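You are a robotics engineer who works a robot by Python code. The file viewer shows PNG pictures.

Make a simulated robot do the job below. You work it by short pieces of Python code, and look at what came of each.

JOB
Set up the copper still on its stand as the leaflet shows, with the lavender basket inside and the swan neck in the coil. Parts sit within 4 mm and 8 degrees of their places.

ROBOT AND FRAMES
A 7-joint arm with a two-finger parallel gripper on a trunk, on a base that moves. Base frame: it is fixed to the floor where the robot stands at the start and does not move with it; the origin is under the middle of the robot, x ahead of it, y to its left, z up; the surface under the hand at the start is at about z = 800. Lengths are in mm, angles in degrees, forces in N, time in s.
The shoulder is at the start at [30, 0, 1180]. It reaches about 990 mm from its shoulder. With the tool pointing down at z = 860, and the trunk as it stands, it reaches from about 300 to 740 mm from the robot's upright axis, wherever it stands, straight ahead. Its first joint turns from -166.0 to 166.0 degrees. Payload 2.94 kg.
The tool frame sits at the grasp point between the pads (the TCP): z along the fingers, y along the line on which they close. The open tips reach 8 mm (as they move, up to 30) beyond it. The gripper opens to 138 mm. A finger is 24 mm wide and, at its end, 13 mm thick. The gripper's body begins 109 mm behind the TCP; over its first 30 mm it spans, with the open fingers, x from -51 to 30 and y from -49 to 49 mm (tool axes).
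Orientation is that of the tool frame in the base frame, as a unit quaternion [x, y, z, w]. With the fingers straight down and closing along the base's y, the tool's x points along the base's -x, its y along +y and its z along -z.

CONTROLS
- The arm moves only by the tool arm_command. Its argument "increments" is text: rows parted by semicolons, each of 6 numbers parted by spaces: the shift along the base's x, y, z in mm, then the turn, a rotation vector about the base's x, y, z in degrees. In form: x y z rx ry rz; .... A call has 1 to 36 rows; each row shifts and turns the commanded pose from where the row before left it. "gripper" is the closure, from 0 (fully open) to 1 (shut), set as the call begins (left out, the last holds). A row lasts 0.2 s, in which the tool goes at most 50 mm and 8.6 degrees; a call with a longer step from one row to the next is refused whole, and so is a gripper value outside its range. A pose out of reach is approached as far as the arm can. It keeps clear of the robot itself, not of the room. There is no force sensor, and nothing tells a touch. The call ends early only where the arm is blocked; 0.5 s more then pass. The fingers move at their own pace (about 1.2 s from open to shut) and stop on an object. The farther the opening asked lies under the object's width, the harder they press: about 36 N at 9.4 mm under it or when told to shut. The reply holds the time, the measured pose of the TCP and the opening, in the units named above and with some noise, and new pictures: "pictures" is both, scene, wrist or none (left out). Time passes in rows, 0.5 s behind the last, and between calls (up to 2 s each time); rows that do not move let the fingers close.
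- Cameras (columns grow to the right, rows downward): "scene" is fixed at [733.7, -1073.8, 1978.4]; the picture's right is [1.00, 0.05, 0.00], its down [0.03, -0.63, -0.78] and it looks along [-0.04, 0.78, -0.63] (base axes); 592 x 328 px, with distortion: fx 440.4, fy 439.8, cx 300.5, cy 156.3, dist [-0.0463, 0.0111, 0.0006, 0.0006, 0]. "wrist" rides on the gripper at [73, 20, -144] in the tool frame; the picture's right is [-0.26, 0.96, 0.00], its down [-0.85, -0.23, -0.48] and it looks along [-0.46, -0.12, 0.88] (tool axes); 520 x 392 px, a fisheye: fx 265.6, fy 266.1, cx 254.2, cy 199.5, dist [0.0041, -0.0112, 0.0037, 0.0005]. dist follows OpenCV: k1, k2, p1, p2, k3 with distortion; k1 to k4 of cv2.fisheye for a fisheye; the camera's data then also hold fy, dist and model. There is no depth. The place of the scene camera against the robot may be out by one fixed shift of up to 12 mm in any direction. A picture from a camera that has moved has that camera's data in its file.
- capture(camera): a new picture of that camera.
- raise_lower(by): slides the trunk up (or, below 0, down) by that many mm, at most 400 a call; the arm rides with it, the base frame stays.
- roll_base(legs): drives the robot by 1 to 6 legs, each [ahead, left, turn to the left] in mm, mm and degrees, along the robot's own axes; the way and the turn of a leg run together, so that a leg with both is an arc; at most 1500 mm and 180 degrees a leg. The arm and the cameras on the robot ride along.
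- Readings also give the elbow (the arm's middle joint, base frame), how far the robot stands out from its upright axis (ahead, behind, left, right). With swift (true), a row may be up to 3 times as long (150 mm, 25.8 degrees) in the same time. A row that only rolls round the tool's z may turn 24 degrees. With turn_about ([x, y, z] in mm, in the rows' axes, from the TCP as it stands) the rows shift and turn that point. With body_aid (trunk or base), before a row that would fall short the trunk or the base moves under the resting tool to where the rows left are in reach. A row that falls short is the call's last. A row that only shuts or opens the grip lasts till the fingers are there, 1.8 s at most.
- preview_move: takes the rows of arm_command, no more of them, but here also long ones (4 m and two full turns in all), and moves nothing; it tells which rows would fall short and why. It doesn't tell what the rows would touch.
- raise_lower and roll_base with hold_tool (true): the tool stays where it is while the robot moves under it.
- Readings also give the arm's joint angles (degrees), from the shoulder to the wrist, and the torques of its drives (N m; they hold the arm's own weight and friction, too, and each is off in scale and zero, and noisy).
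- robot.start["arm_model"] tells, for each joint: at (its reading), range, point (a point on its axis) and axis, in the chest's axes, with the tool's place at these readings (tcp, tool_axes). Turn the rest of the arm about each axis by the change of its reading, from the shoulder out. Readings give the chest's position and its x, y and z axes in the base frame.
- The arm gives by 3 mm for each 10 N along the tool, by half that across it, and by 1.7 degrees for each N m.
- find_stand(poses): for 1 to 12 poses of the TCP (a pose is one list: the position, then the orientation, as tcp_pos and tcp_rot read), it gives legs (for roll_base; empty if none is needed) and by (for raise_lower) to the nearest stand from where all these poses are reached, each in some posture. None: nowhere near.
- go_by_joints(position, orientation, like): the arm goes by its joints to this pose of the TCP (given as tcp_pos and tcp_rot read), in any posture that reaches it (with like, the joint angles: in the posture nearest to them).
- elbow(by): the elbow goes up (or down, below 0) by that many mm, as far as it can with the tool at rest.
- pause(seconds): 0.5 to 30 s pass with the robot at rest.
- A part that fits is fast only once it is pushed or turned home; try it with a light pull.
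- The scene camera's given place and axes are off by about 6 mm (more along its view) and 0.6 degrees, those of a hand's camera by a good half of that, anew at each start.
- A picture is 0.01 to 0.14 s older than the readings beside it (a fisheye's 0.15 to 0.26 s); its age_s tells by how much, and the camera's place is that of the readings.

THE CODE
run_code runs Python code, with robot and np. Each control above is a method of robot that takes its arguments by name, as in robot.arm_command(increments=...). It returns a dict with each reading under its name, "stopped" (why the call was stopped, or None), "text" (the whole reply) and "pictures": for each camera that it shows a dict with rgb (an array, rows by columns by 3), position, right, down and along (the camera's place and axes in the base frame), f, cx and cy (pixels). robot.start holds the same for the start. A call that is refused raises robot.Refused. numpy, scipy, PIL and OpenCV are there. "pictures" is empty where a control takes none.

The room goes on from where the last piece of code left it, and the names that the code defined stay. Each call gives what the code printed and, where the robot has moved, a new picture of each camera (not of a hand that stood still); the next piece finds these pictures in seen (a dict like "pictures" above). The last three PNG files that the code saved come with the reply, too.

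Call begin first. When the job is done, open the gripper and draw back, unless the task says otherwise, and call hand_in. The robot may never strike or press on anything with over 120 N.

Request:
begin()

```text
The code runs in /workdir/runs/start0.
time_s: 0.0
tcp_pos: [443.7, 155.2, 1052.4]
tcp_rot: [0.0, 1.0, -0.001, 0.0]
width: 138.1
joint angles: [-12.5, 18.1, 9.4, 109.7, -3.7, 52.4, 23.8]
joint torques: [-0.24, -13.53, -0.23, -8.51, 0.11, -0.04, 0.06]
elbow: [170.3, 36.2, 1510.1]
trunk travel left (down, up): [-400.0, 54.0]
robot x, y, heading: [3.5, -4.9, 0.0]
stands out: [494.0, 283.0, 283.0, 283.0]
chest position: [-0.2, 0.2, 1179.6]
chest axes: [[1.0, 0.0, 0.0], [0.0, 1.0, 0.0], [0.0, 0.0, 1.0]]
at 0 s; pictures: scene, wrist
```

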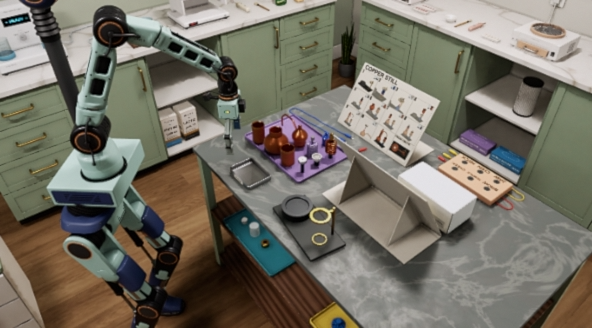

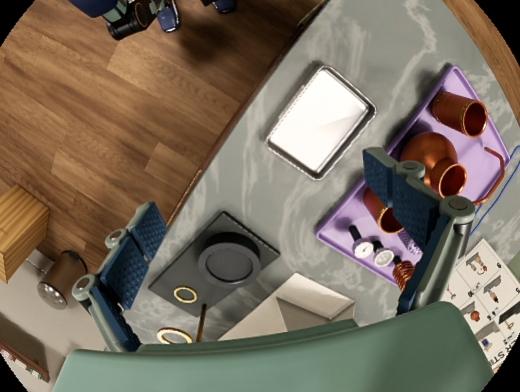

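```python
import cv2, os
from PIL import Image
s=robot.start
print(s.keys())
for k,v in s['pictures'].items():
    print(k,{a:(b if a!='rgb' else b.shape) for a,b in v.items()})
print(s['arm_model'])
def up(img,name,box=None,k=3):
    if box: img=img[box[1]:box[3],box[0]:box[2]]
    Image.fromarray(cv2.resize(img,None,fx=k,fy=k,interpolation=cv2.INTER_CUBIC)).save(name)
up(s['pictures']['scene']['rgb'],'a.png',(200,50,500,290),4)
up(s['pictures']['wrist']['rgb'],'b.png',None,2.5)
```

```text
dict_keys(['stopped', 'text', 'time_s', 'tcp_pos', 'tcp_rot', 'width', 'joint angles', 'joint torques', 'elbow', 'trunk travel left (down, up)', 'robot x, y, heading', 'stands out', 'chest position', 'chest axes', 'pictures', 'arm_model'])
scene {'position': array([  733.7, -1073.8,  1978.4]), 'right': array([0.9989, 0.0465, 0.    ]), 'down': array([ 0.0293, -0.63  , -0.7761]), 'along': array([-0.0361,  0.7752, -0.6307]), 'f': 440.4, 'cx': 300.5, 'cy': 156.3, 'fy': 439.8, 'dist': array([-0.0463,  0.0111,  0.0006,  0.0006,  0.    ]), 'model': 'radial', 'age_s': 0.051, 'rgb': (328, 592, 3)}
wrist {'position': array([ 370.1,  172.7, 1198. ]), 'right': array([0.2631, 0.9647, 0.0012]), 'down': array([ 0.8484, -0.2319,  0.476 ]), 'along': array([ 0.4595, -0.1242, -0.8795]), 'f': 265.6, 'cx': 254.2, 'cy': 199.5, 'fy': 266.1, 'dist': array([ 0.0041, -0.0112,  0.0037,  0.0005]), 'model': 'fisheye', 'age_s': 0.214, 'rgb': (392, 520, 3)}
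{'at': [-12.51, 18.15, 9.44, 109.7, -3.7, 52.42, 23.76], 'range': [[-164.0, 164.0], [-84.0, 118.0], [-147.0, 147.0], [2.0, 147.0], [-164.0, 164.0], [-115.0, 115.0], [-172.0, 172.0]], 'point': [[30.0, 0.0, -140.0], [30.0, 0.0, 0.0], [62.9, 7.3, 102.6], [169.6, 36.7, 331.6], [270.8, 78.8, 290.3], [443.4, 154.8, 145.2], [443.5, 154.8, 75.2]], 'axis': [[0.0, 0.0, -1.0], [-0.2167, 0.9762, 0.0], [0.3041, 0.0675, 0.9502], [-0.3659, 0.9292, 0.0511], [0.7255, 0.3193, -0.6097], [-0.4028, 0.9153, -0.0001], [0.0002, 0.0, -1.0]], 'slides': [False, False, False, False, False, False, False], 'tcp': [443.5, 154.8, -126.8], 'tool_axes': [[-1.0, 0.0001, -0.0002], [0.0001, 1.0, 0.0], [0.0002, 0.0, -1.0]]}
at 0 s; pictures: a.png, b.png
```

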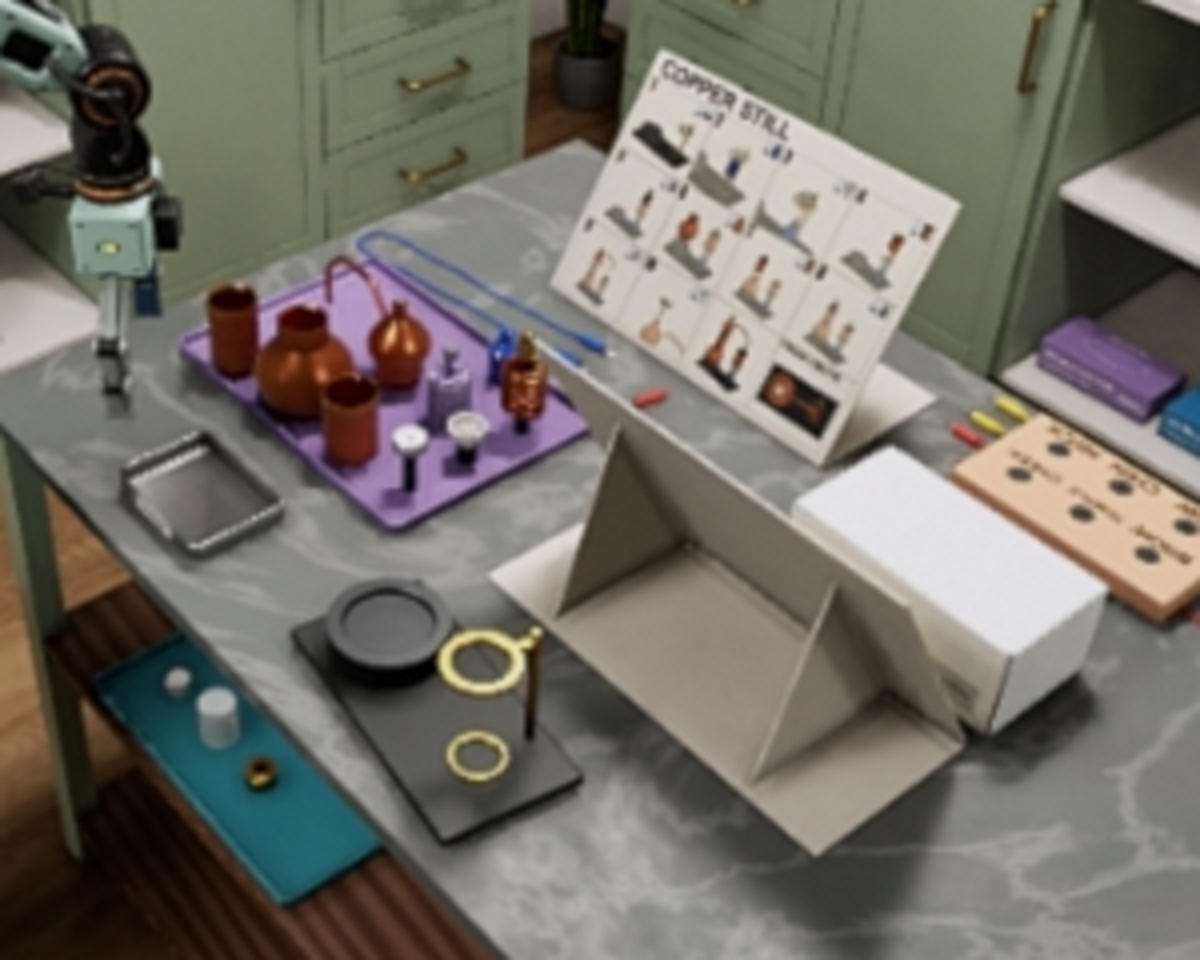

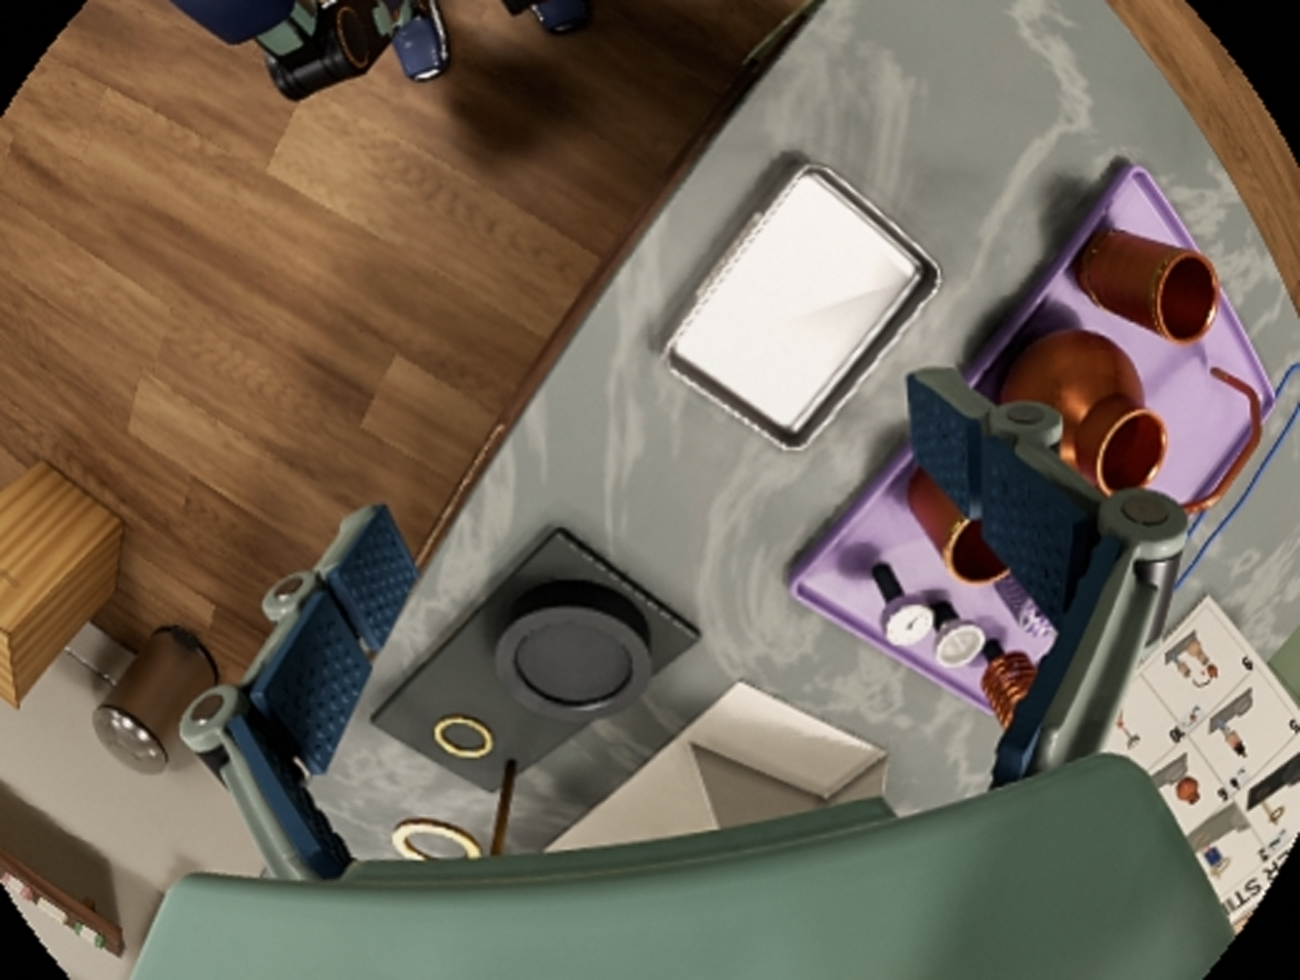

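```python
from scipy.spatial.transform import Rotation as Rot, Slerp
np.set_printoptions(precision=1,suppress=True,linewidth=160)
def K(c): return np.array([[c['f'],0,c['cx']],[0,c['fy'],c['cy']],[0,0,1.]])
def CR(c): return np.array([c['right'],c['down'],c['along']])
def ray(c,u,v):
    p=np.array([[[u,v]]],float)
    if c['model']=='fisheye':
        x=(u-c['cx'])/c['f']; y=(v-c['cy'])/c['fy']; td=np.hypot(x,y); t=td; k=c['dist']
        for i in range(20): t=td/(1+k[0]*t**2+k[1]*t**4+k[2]*t**6+k[3]*t**8)
        d=np.array([x/max(td,1e-9)*np.sin(t),y/max(td,1e-9)*np.sin(t),np.cos(t)])
    else:
        q=cv2.undistortPoints(p,K(c),np.array(c['dist']))[0,0]; d=np.array([q[0],q[1],1.])
    d=CR(c).T@d
    return d/np.linalg.norm(d)
def proj(c,P):
    P=np.atleast_2d(np.array(P,float)); q=(P-c['position'])@CR(c).T
    if c['model']=='fisheye':
        r=np.hypot(q[:,0],q[:,1]); t=np.arctan2(r,q[:,2]); k=c['dist']
        td=t*(1+k[0]*t**2+k[1]*t**4+k[2]*t**6+k[3]*t**8)
        return np.stack([c['cx']+c['f']*td*q[:,0]/np.maximum(r,1e-9),c['cy']+c['fy']*td*q[:,1]/np.maximum(r,1e-9)],1)
    return cv2.projectPoints(q,np.zeros(3),np.zeros(3),K(c),np.array(c['dist']))[0][:,0]
def onz(c,u,v,z):
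    d=ray(c,u,v); return c['position']+d*(z-c['position'][2])/d[2]
def tri(obs):
    A=np.zeros((3,3));b=np.zeros(3)
    for c,u,v in obs:
        d=ray(c,u,v);M=np.eye(3)-np.outer(d,d);A+=M;b+=M@c['position']
    P=np.linalg.solve(A,b)
    return P,[np.round(proj(c,P)[0]-[u,v],1) for c,u,v in obs]
sc=s['pictures']['scene']; w0=s['pictures']['wrist']
def S(x,y): return (200+(x+.5)/4-.5,50+(y+.5)/4-.5)
for n,p in dict(tray1=(180,352),tray2=(395,532),tray3=(590,425),tray4=(365,262),stand1=(293,632),stand2=(445,842),stand3=(582,780),leafL=(552,287),leafR=(825,463),leafback=(935,400),e2a=(492,575),e2b=(815,855),e2c=(963,745),pot=(300,395),tabc=(580,142)).items():
    print(n,onz(sc,*S(*p),800))
def W(x,y): return ((x+.5)/2.5-.5,(y+.5)/2.5-.5)
print(tri([(sc,*S(180,352)),(w0,*W(1135,165))]))
print(tri([(sc,*S(395,527)),(w0,*W(792,585))]))
print(tri([(sc,*S(293,628)),(w0,*W(560,529))]))
print(tri([(sc,*S(445,838)),(w0,*W(373,718))]))
print(tri([(sc,*S(233,295)),(w0,*W(1187,295))]))
print(tri([(sc,*S(303,318)),(w0,*W(1132,450))]))
print(tri([(sc,*S(480,660)),(w0,*W(437,845))]))
print(tri([(sc,*S(552,287)),(w0,*W(1208,596))]))
```

```text
tray1 [409.9 495.7 800. ]
tray2 [665.5 209.2 800. ]
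tray3 [864.  386.7 800. ]
tray4 [605.5 685.8 800. ]
stand1 [577.9  67.6 800. ]
stand2 [ 725.6 -166.1  800. ]
stand3 [840.3 -95.6 800. ]
leafL [828.6 643.4 800. ]
leafR [1105.5  335.3  800. ]
leafback [1240.1  447.5  800. ]
e2a [761.7 152.5 800. ]
e2b [1028.7 -166.   800. ]
e2c [1173.6  -42.5  800. ]
pot [551.5 423.9 800. ]
tabc [872.3 984.9 800. ]
(array([410.5, 523.2, 787.2]), [array([ 1.2, -1.3]), array([-3.6, -2.9])])
(array([667.6, 207.5, 811.2]), [array([ 0.5, -0.5]), array([-1.1, -1.1])])
(array([579.5,  61.8, 811.8]), [array([ 0.2, -0.1]), array([-0.3, -0.3])])
(array([ 725.6, -170.4,  811. ]), [array([0., 0.]), array([-0., -0.])])
(array([479.6, 469.4, 899.9]), [array([ 0.1, -0.3]), array([-0.9, -0.5])])
(array([560.8, 414.2, 913.1]), [array([ 0.3, -0.6]), array([-1.6, -1. ])])
(array([750.5, -86.7, 935.7]), [array([ 0.3, -0.3]), array([-0.4, -0.5])])
(array([829.1, 643. , 808.5]), [array([ 0.2, -1.4]), array([-2.2, -1. ])])
at 0 s; pictures: none, as the robot has not moved
```

```python
last=s
def pose(r=None):
    r=r or last
    return np.array(r['tcp_pos'],float),Rot.from_quat(r['tcp_rot'])
def rows_to(p,R,step=30,astep=6,start=None):
    p0,R0=start or pose()
    dp=np.array(p,float)-p0; dr=(R*R0.inv()).as_rotvec(degrees=True) if R is not None else np.zeros(3)
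    n=int(max(1,np.ceil(np.linalg.norm(dp)/step),np.ceil(np.linalg.norm(dr)/astep)))
    return [np.r_[dp/n,dr/n]]*n
def fmt(rows): return '; '.join(' '.join('%.3f'%x for x in r) for r in rows)
def show(r):
    p,R=pose(r); print('t',r['time_s'],'tcp',p,'z',np.round(R.as_matrix()[:,2],3).tolist(),'x',np.round(R.as_matrix()[:,0],3).tolist(),'w',r['width'],'stop',r['stopped'],'q',r['joint angles'])
def cmd(rows,g=None,pics=None,quiet=False,**kw):
    global last
    for i in range(0,len(rows),36):
        a=dict(increments=fmt(rows[i:i+36]),**kw)
        if g is not None: a['gripper']=g
        if pics and i+36>=len(rows): a['pictures']=pics
        last=robot.arm_command(**a)
        if last['stopped']: print(last['text']); break
    if not quiet: show(last)
    return last
def move(p,R=None,step=30,astep=6,g=None,pics=None,**kw):
    return cmd(rows_to(p,R,step,astep),g,pics,**kw)
def prev(p,R):
    r=robot.preview_move(increments=fmt(rows_to(p,R,45,8))); print(r['text']); return r
def toolR(az,tilt=0,roll=0):
    # fingers down, tool x toward az+180 (camera behind), then tilted so that the fingers point toward az
    return Rot.from_euler('z',az,degrees=True)*Rot.from_euler('y',-tilt,degrees=True)*Rot.from_quat([0,1,0,0])*Rot.from_euler('z',roll,degrees=True)
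for p in [(820,10),(600,270),(420,560)]: print(onz(w0,*W(*p),800))
for p in [(195,148),(360,325),(340,87),(590,240)]: print(onz(sc,*p,800))
print(tri([(sc,*S(662,52)),(w0,*W(1300,780))]))
r=prev([650,350,1150],toolR(40,30))
```

```text
[296.9 303.  800. ]
[422.9 136.4 800. ]
[584.9 -52.7 800. ]
[204.4 410.7 800. ]
[ 874.3 -392.   800. ]
[847.3 964.  800. ]
[1697.1  -41.3  800. ]
(array([ 943.4,  710.5, 1034.4]), [array([0.6, 8. ]), array([10.4,  5. ])])
every row is in reach
at 0 s; pictures: scene, wrist
```

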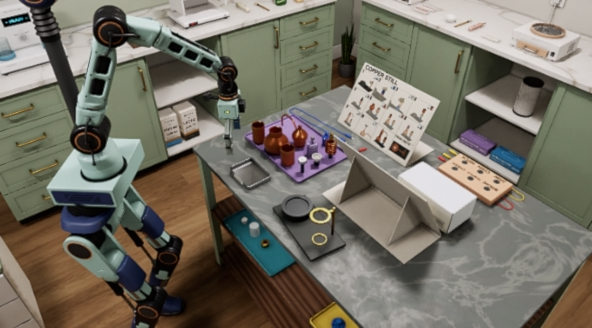

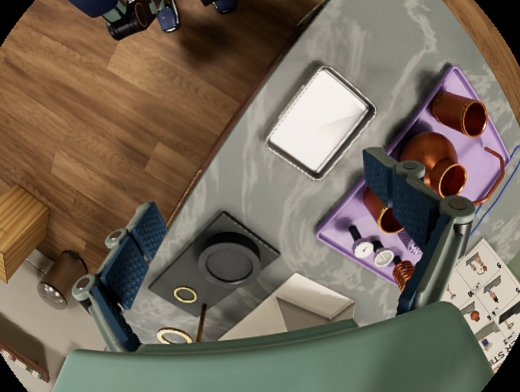

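```python
move([443,155,1130],None)
last=robot.roll_base(legs=[[0,0,40],[85,-250,0]])
print(last['text'])
```

```text
t 1.1 tcp [ 442.5  155.2 1129.6] z [0.0, -0.002, -1.0] x [-1.0, 0.0, -0.0] w 138.1 stop None q [-12.1, 12.4, 9.8, 103.6, -2.3, 64.1, 22.6]
time_s: 5.8
tcp_pos: [463.0, 266.6, 1131.1]
tcp_rot: [-0.337, 0.942, 0.001, 0.0]
width: 138.1
joint angles: [-12.1, 12.5, 9.8, 103.6, -2.3, 64.1, 22.7]
joint torques: [-0.69, -12.39, -0.44, -9.36, 0.0, -0.01, 0.12]
elbow: [306.7, -24.0, 1526.0]
trunk travel left (down, up): [-400.0, 54.0]
robot x, y, heading: [221.1, -137.6, 39.6]
stands out: [493.0, 283.0, 283.0, 283.0]
chest position: [219.5, -132.4, 1180.4]
chest axes: [[0.7737, 0.6336, 0.0002], [-0.6336, 0.7737, -0.0002], [-0.0002, 0.0, 1.0]]
at 6 s; pictures: scene, wrist
```

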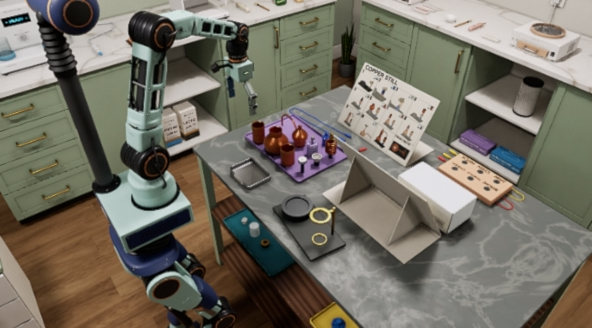

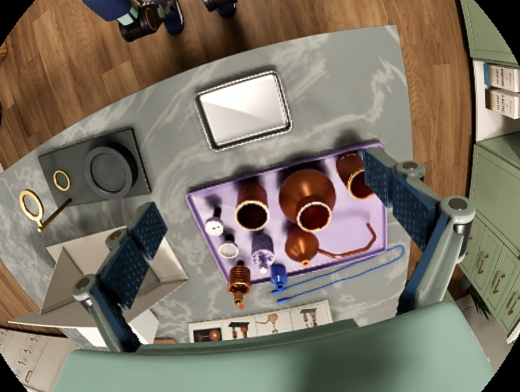

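```python
A=np.array([np.cos(np.radians(40)),np.sin(np.radians(40)),0]);B=np.array([-A[1],A[0],0]);Z=np.array([0,0,1.])
def T(a,b,z): return a*A+b*B+z*Z
def Ti(p): p=np.array(p); return np.array([p@A,p@B,p@Z]).T
pics={}
pics['ov0']=seen['wrist']
def cap(name,cam='wrist',wait=True):
    global last
    if wait: last=robot.pause(seconds=0.5)
    r=robot.capture(camera=cam); c=r['pictures'][cam]; c['tcp']=pose(last); pics[name]=c; return c
def rect(c,O,U,V,w,h,res=1.0):
    # planar rectification: origin O top-left, U right, V down
    uu,vv=np.meshgrid(np.arange(0,w,res),np.arange(0,h,res))
    P=O+uu[...,None]*U+vv[...,None]*V
    q=proj(c,P.reshape(-1,3)).reshape(uu.shape+(2,)).astype(np.float32)
    return cv2.remap(c['rgb'],q[...,0],q[...,1],cv2.INTER_CUBIC)
R=toolR(40,50)
prev(T(900,-245,1080),R)
move(T(900,-245,1080),R,step=35)
c=cap('leaf0')
up(np.rot90(c['rgb'],2).copy(),'a.png',None,3)
```

```text
every row is in reach
t 8.9 tcp [ 846.2  390.8 1079.3] z [0.59, 0.487, -0.645] x [-0.495, -0.413, -0.765] w 138.1 stop None q [0.5, 42.8, 1.9, 81.0, -11.9, 6.3, 11.1]
at 9 s; pictures: scene, wrist, a.png
```

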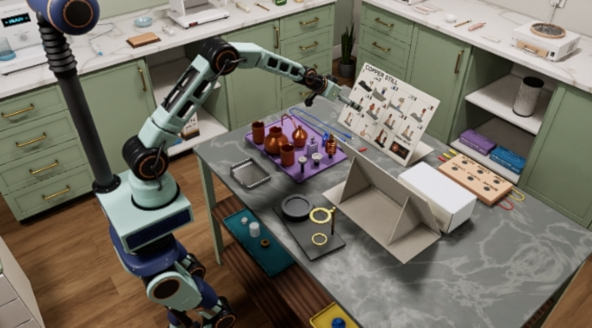

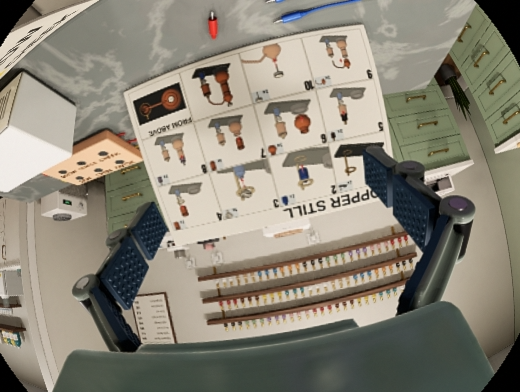

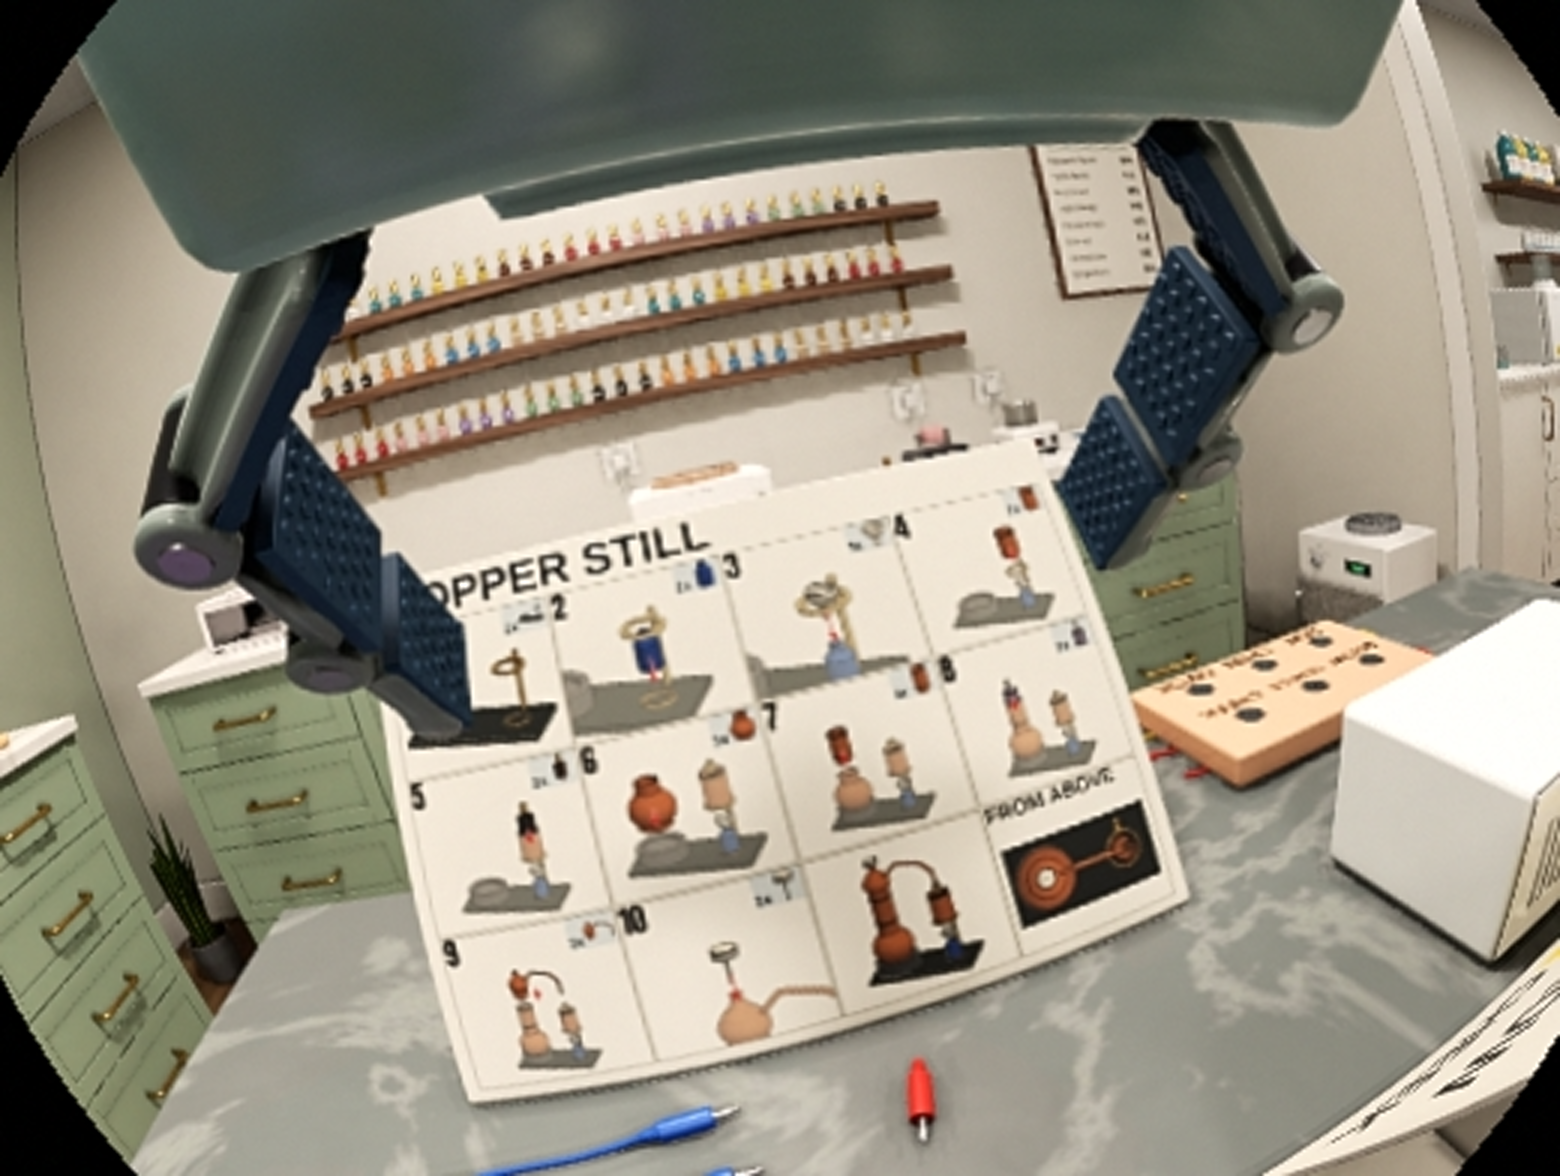

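```python
def R3(x,y,k=3): return (519-((x+.5)/k-.5),391-((y+.5)/k-.5))
c=pics['leaf0']
for n,(a,b) in dict(BL=((552,287),(470,1103)),BR=((825,463),(1190,900)),TR=((960,205),(1033,443))).items():
    P,e=tri([(sc,*S(*a)),(c,*R3(*b))]); print(n,Ti(P),e)
print(Ti(c['position']))
print(Ti(onz(sc,*S(520,335),1035)),Ti(onz(sc,*S(908,605),1035)))
```

```text
BL [1064.9  -24.8  788.4] [array([ 0.4, -0.6]), array([-0.4, -1.9])]
BR [1057.5 -456.8  803.9] [array([-0.1,  0.1]), array([0.1, 0.3])]
TR [1200.8 -453.2 1062.5] [array([-0. , -0.3]), array([-0.3, -0.4])]
[ 742.7 -225.  1116.2]
[ 740.  -330.3 1035. ] [ 749.6 -773.4 1035. ]
at 9 s; pictures: none, as the robot has not moved
```

```python
last=robot.roll_base(legs=[[25,0,0]]); print(last['robot x, y, heading'],last['stands out'],last['stopped'])
R=toolR(40,45)
r=prev(T(1040,-180,985),R)
```

```text
[238.7, -117.4, 39.0] [832.0, 283.0, 283.0, 283.0] None
every row is in reach
at 10 s; pictures: scene, wrist
```

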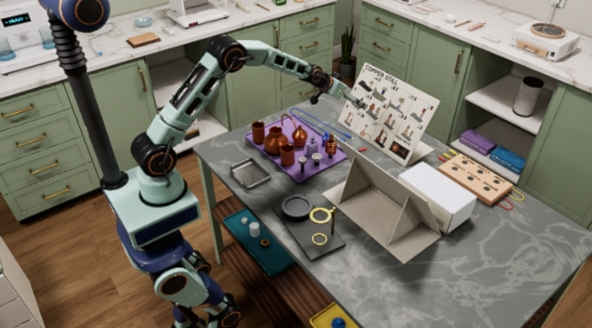

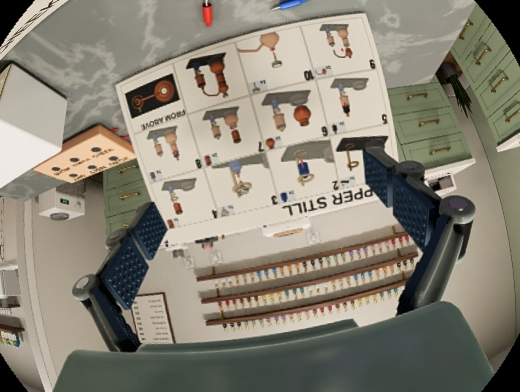

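```python
LU=-B; LV=-(0.479*A+0.878*Z); LO=T(1200,-33,1062)
move(T(1040,-180,985),R,step=25)
c=cap('leaf1'); Image.fromarray(rect(c,LO,LU,LV,430,305,0.3)).save('a.png')
move(T(1040,-345,985),R,step=25)
c=cap('leaf2'); Image.fromarray(rect(c,LO,LU,LV,430,305,0.3)).save('b.png')
```

```text
t 12.8 tcp [911.  531.  985.8] z [0.539, 0.458, -0.707] x [-0.542, -0.453, -0.707] w 138.1 stop None q [-5.3, 81.4, 3.5, 18.0, -9.9, 35.8, 9.4]
t 16.1 tcp [1009.   411.2  984.7] z [0.542, 0.454, -0.707] x [-0.539, -0.458, -0.707] w 138.1 stop None q [7.6, 84.5, 11.7, 11.1, -4.9, 40.0, -9.7]
at 17 s; pictures: scene, wrist, a.png, b.png
```

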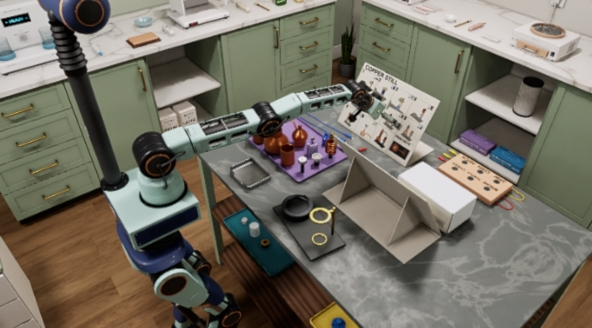

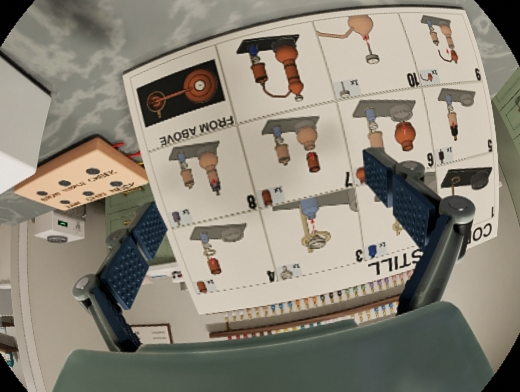

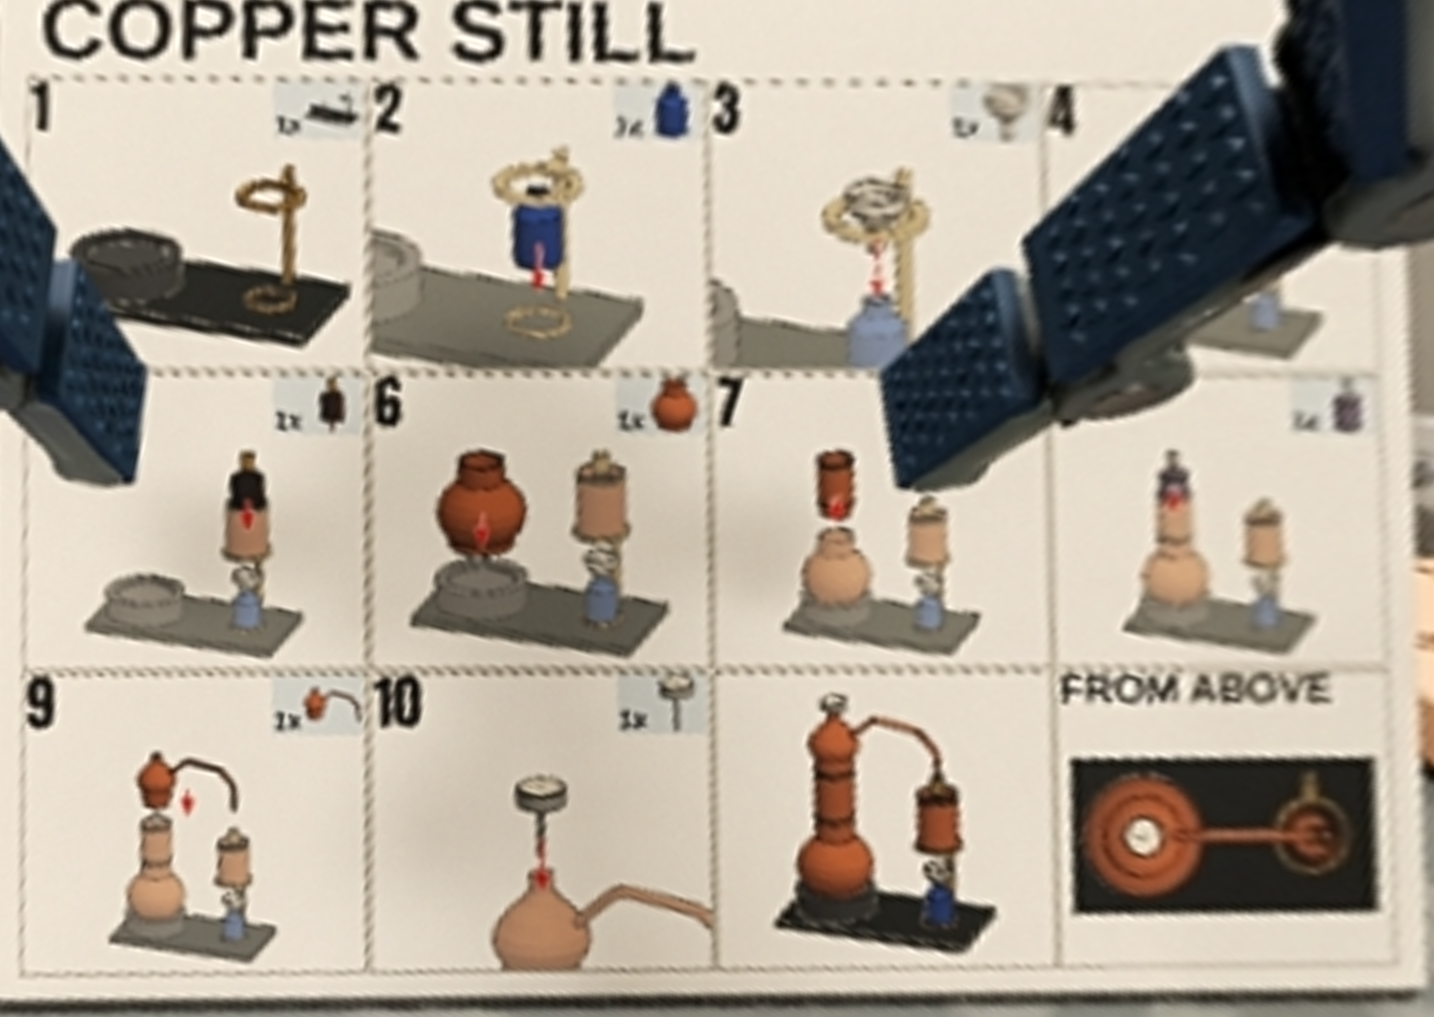

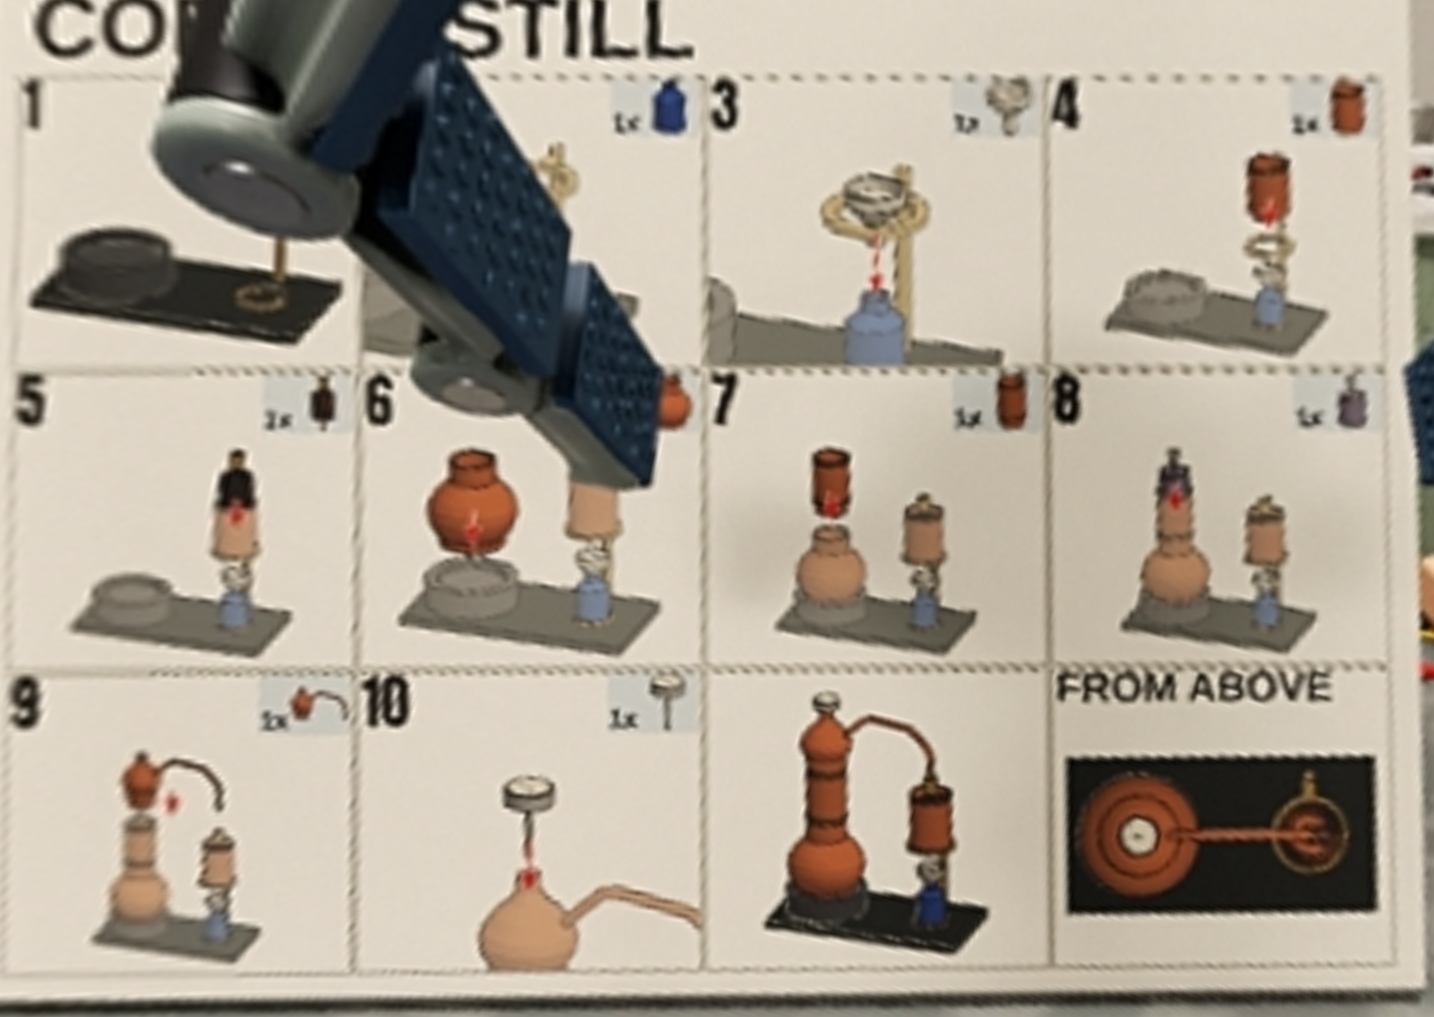

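```python
move(T(960,-200,1070),R,step=30)
move(T(720,-150,1040),toolR(40,30),step=35)
c=cap('tray1'); up(np.rot90(c['rgb'],2).copy(),'a.png',None,3)
move(T(760,-130,1010),toolR(40,0),step=35)
c=cap('tray2'); up(np.rot90(c['rgb'],2).copy(),'b.png',None,3)
```

```text
t 18.5 tcp [ 864.2  463.4 1069.2] z [0.544, 0.454, -0.706] x [-0.54, -0.454, -0.709] w 138.1 stop None q [-5.5, 50.4, -1.5, 64.7, -6.0, 19.9, 9.0]
t 20.7 tcp [ 644.8  350.4 1040.1] z [0.381, 0.321, -0.867] x [-0.666, -0.555, -0.498] w 138.1 stop None q [-20.3, 24.5, -9.1, 109.2, -7.5, 17.3, 19.0]
t 22.7 tcp [ 667.5  389.1 1010. ] z [0.001, -0.002, -1.0] x [-0.769, -0.639, 0.001] w 138.1 stop None q [-11.3, 49.8, -0.7, 62.5, 0.5, 67.8, 10.2]
at 23 s; pictures: scene, wrist, a.png, b.png
```

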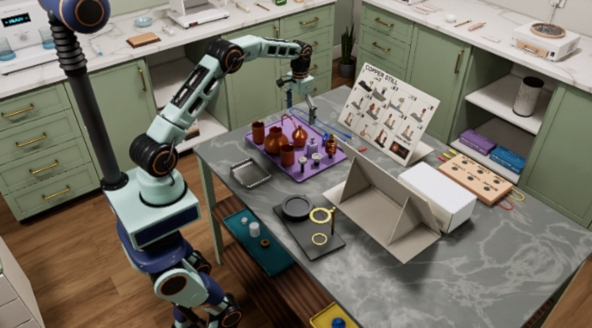

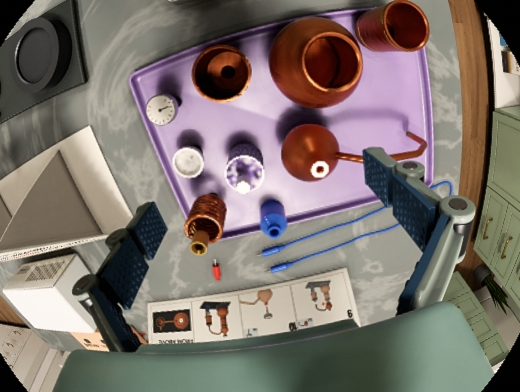

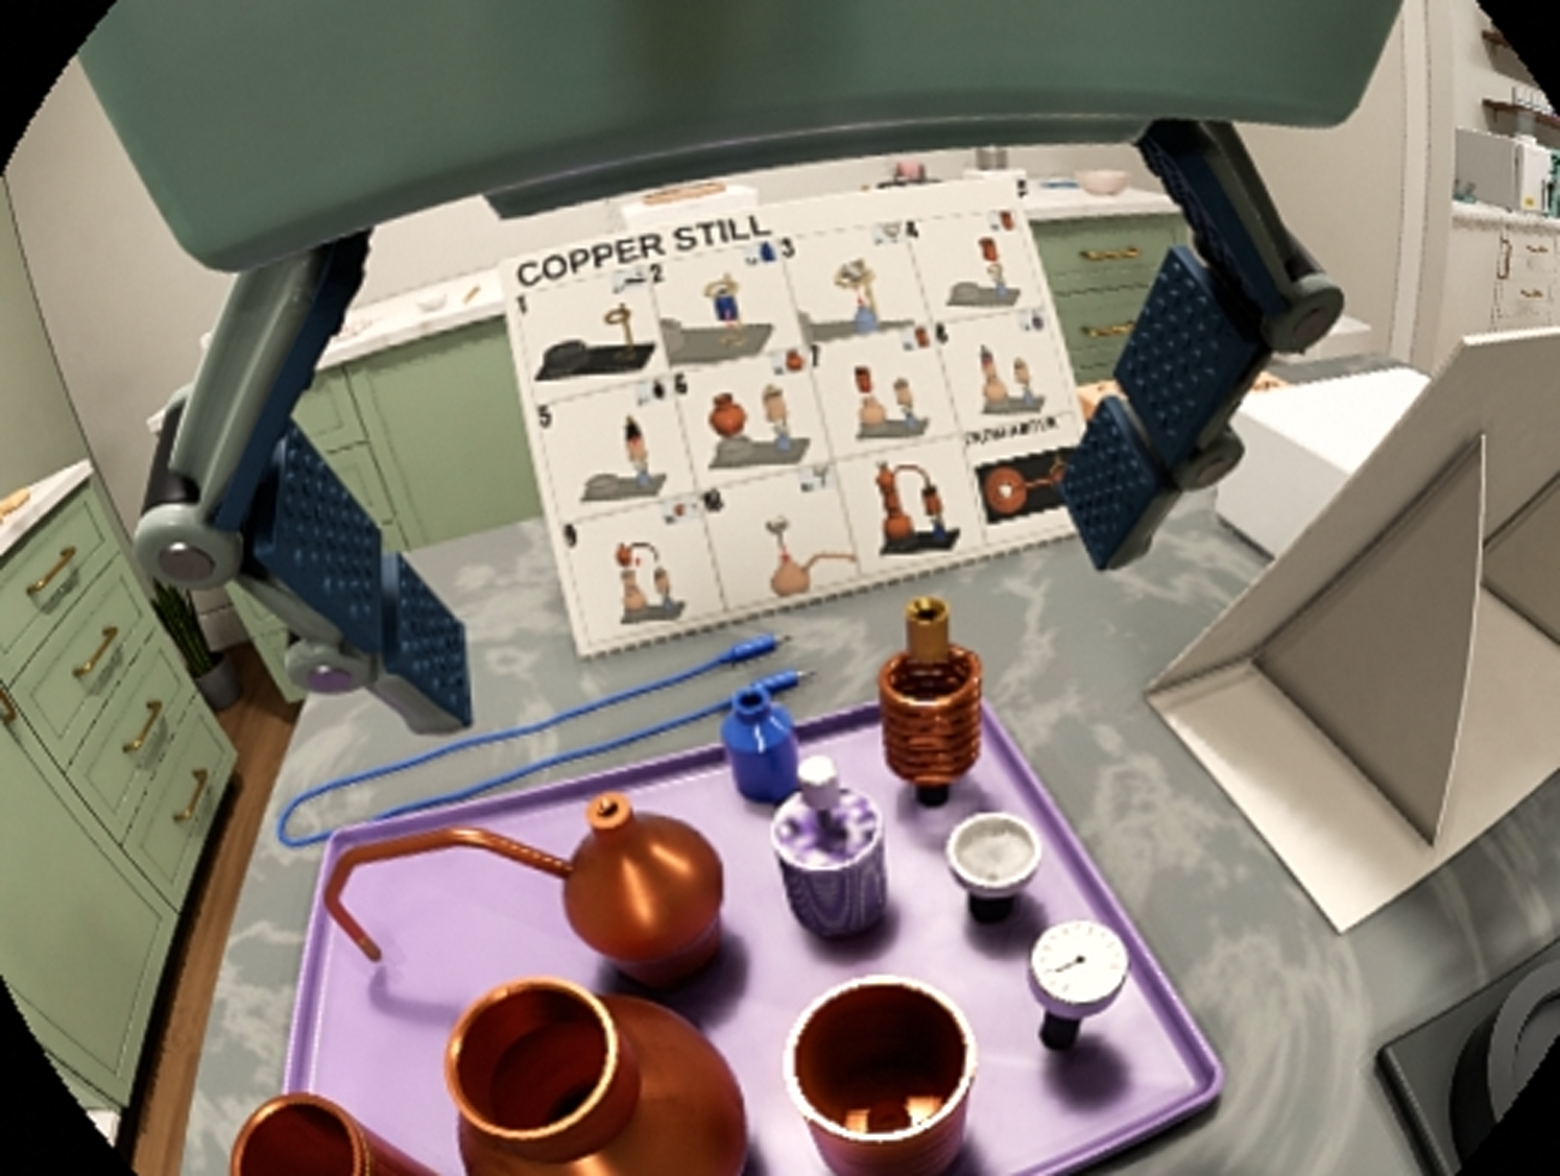

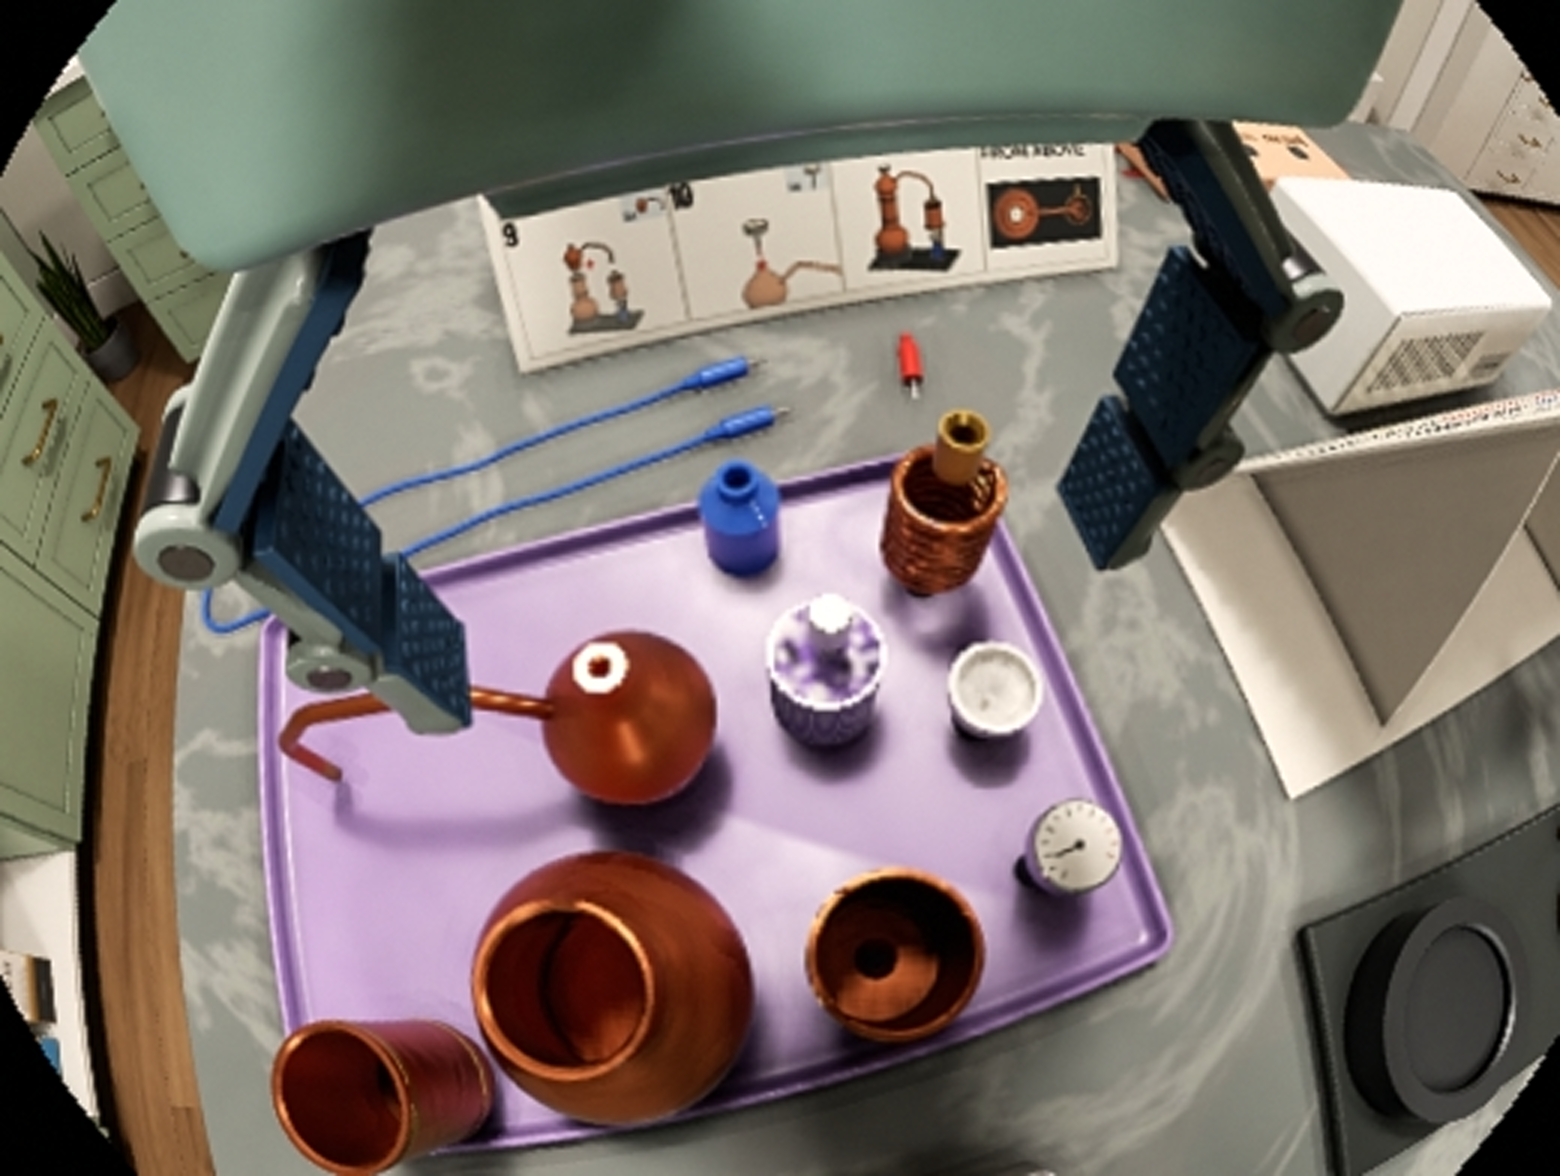

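```python
views=[('t3',T(760,-30,1020),toolR(40,0)),
('t4',T(720,-60,1030),toolR(40+60,0)),
('t5',T(700,-100,1030),toolR(40+120,0)),
('t6',T(690,-100,1030),toolR(40+60,0)),
('t7',T(680,-100,1010),toolR(40,0)),
('t8',T(740,-120,1030),toolR(40-60,0)),
('t9',T(760,-120,1030),toolR(40-120,0)),
('t10',T(600,-140,1030),toolR(40-60,0)),
]
for n,p,R in views:
    move(p,R,step=35,astep=8); c=cap(n)
def mosaic(names,fn,cols=2,k=1.5):
    ims=[cv2.resize(np.rot90(pics[n]['rgb'],2).copy(),None,fx=k,fy=k,interpolation=cv2.INTER_CUBIC) for n in names]
    while len(ims)%cols: ims.append(ims[0]*0)
    Image.fromarray(np.vstack([np.hstack(ims[i:i+cols]) for i in range(0,len(ims),cols)])).save(fn)
mosaic(['t3','t4','t5','t6'],'a.png');mosaic(['t7','t8','t9','t10'],'b.png')
```

```text
t 24.2 tcp [ 601.3  464.2 1019.2] z [0.004, -0.001, -1.0] x [-0.763, -0.646, -0.003] w 138.1 stop None q [-19.9, 54.0, -0.3, 53.0, 0.1, 73.0, 18.8]
t 26.7 tcp [ 589.2  416.4 1031. ] z [0.007, -0.004, -1.0] x [0.183, -0.983, 0.005] w 138.1 stop None q [-11.6, 44.8, 11.9, 69.2, -9.4, 66.9, -37.2]
t 29.4 tcp [ 601.5  374.7 1031.8] z [-0.003, -0.006, -1.0] x [0.939, -0.343, -0.001] w 138.1 stop None q [0.4, 42.0, 25.0, 77.4, -18.1, 65.0, -94.0]
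t 31.9 tcp [ 592.3  367.2 1029.1] z [0.0, -0.0, -1.0] x [0.17, -0.985, 0.0] w 138.1 stop None q [-7.5, 38.2, 11.9, 81.2, -8.5, 61.3, -39.3]
t 34.4 tcp [ 585.4  358.7 1010.4] z [0.0, 0.0, -1.0] x [-0.767, -0.641, -0.0] w 138.1 stop None q [-16.3, 37.5, -1.3, 84.9, 1.0, 57.6, 14.3]
t 36.9 tcp [ 643.2  385.1 1028.7] z [0.002, -0.002, -1.0] x [-0.939, 0.344, -0.002] w 138.1 stop None q [-20.5, 46.2, -14.4, 67.4, 11.0, 67.7, 65.6]
t 39.3 tcp [ 659.2  395.6 1028.7] z [-0.003, -0.0, -1.0] x [-0.166, 0.986, 0.0] w 138.1 stop None q [-24.7, 51.3, -26.0, 60.6, 21.1, 72.4, 120.8]
t 41.8 tcp [ 551.4  278.9 1028.9] z [0.002, 0.002, -1.0] x [-0.939, 0.344, -0.002] w 138.1 stop None q [-25.6, 25.0, -15.4, 104.0, 8.1, 51.8, 66.0]
at 42 s; pictures: scene, wrist, a.png, b.png
```

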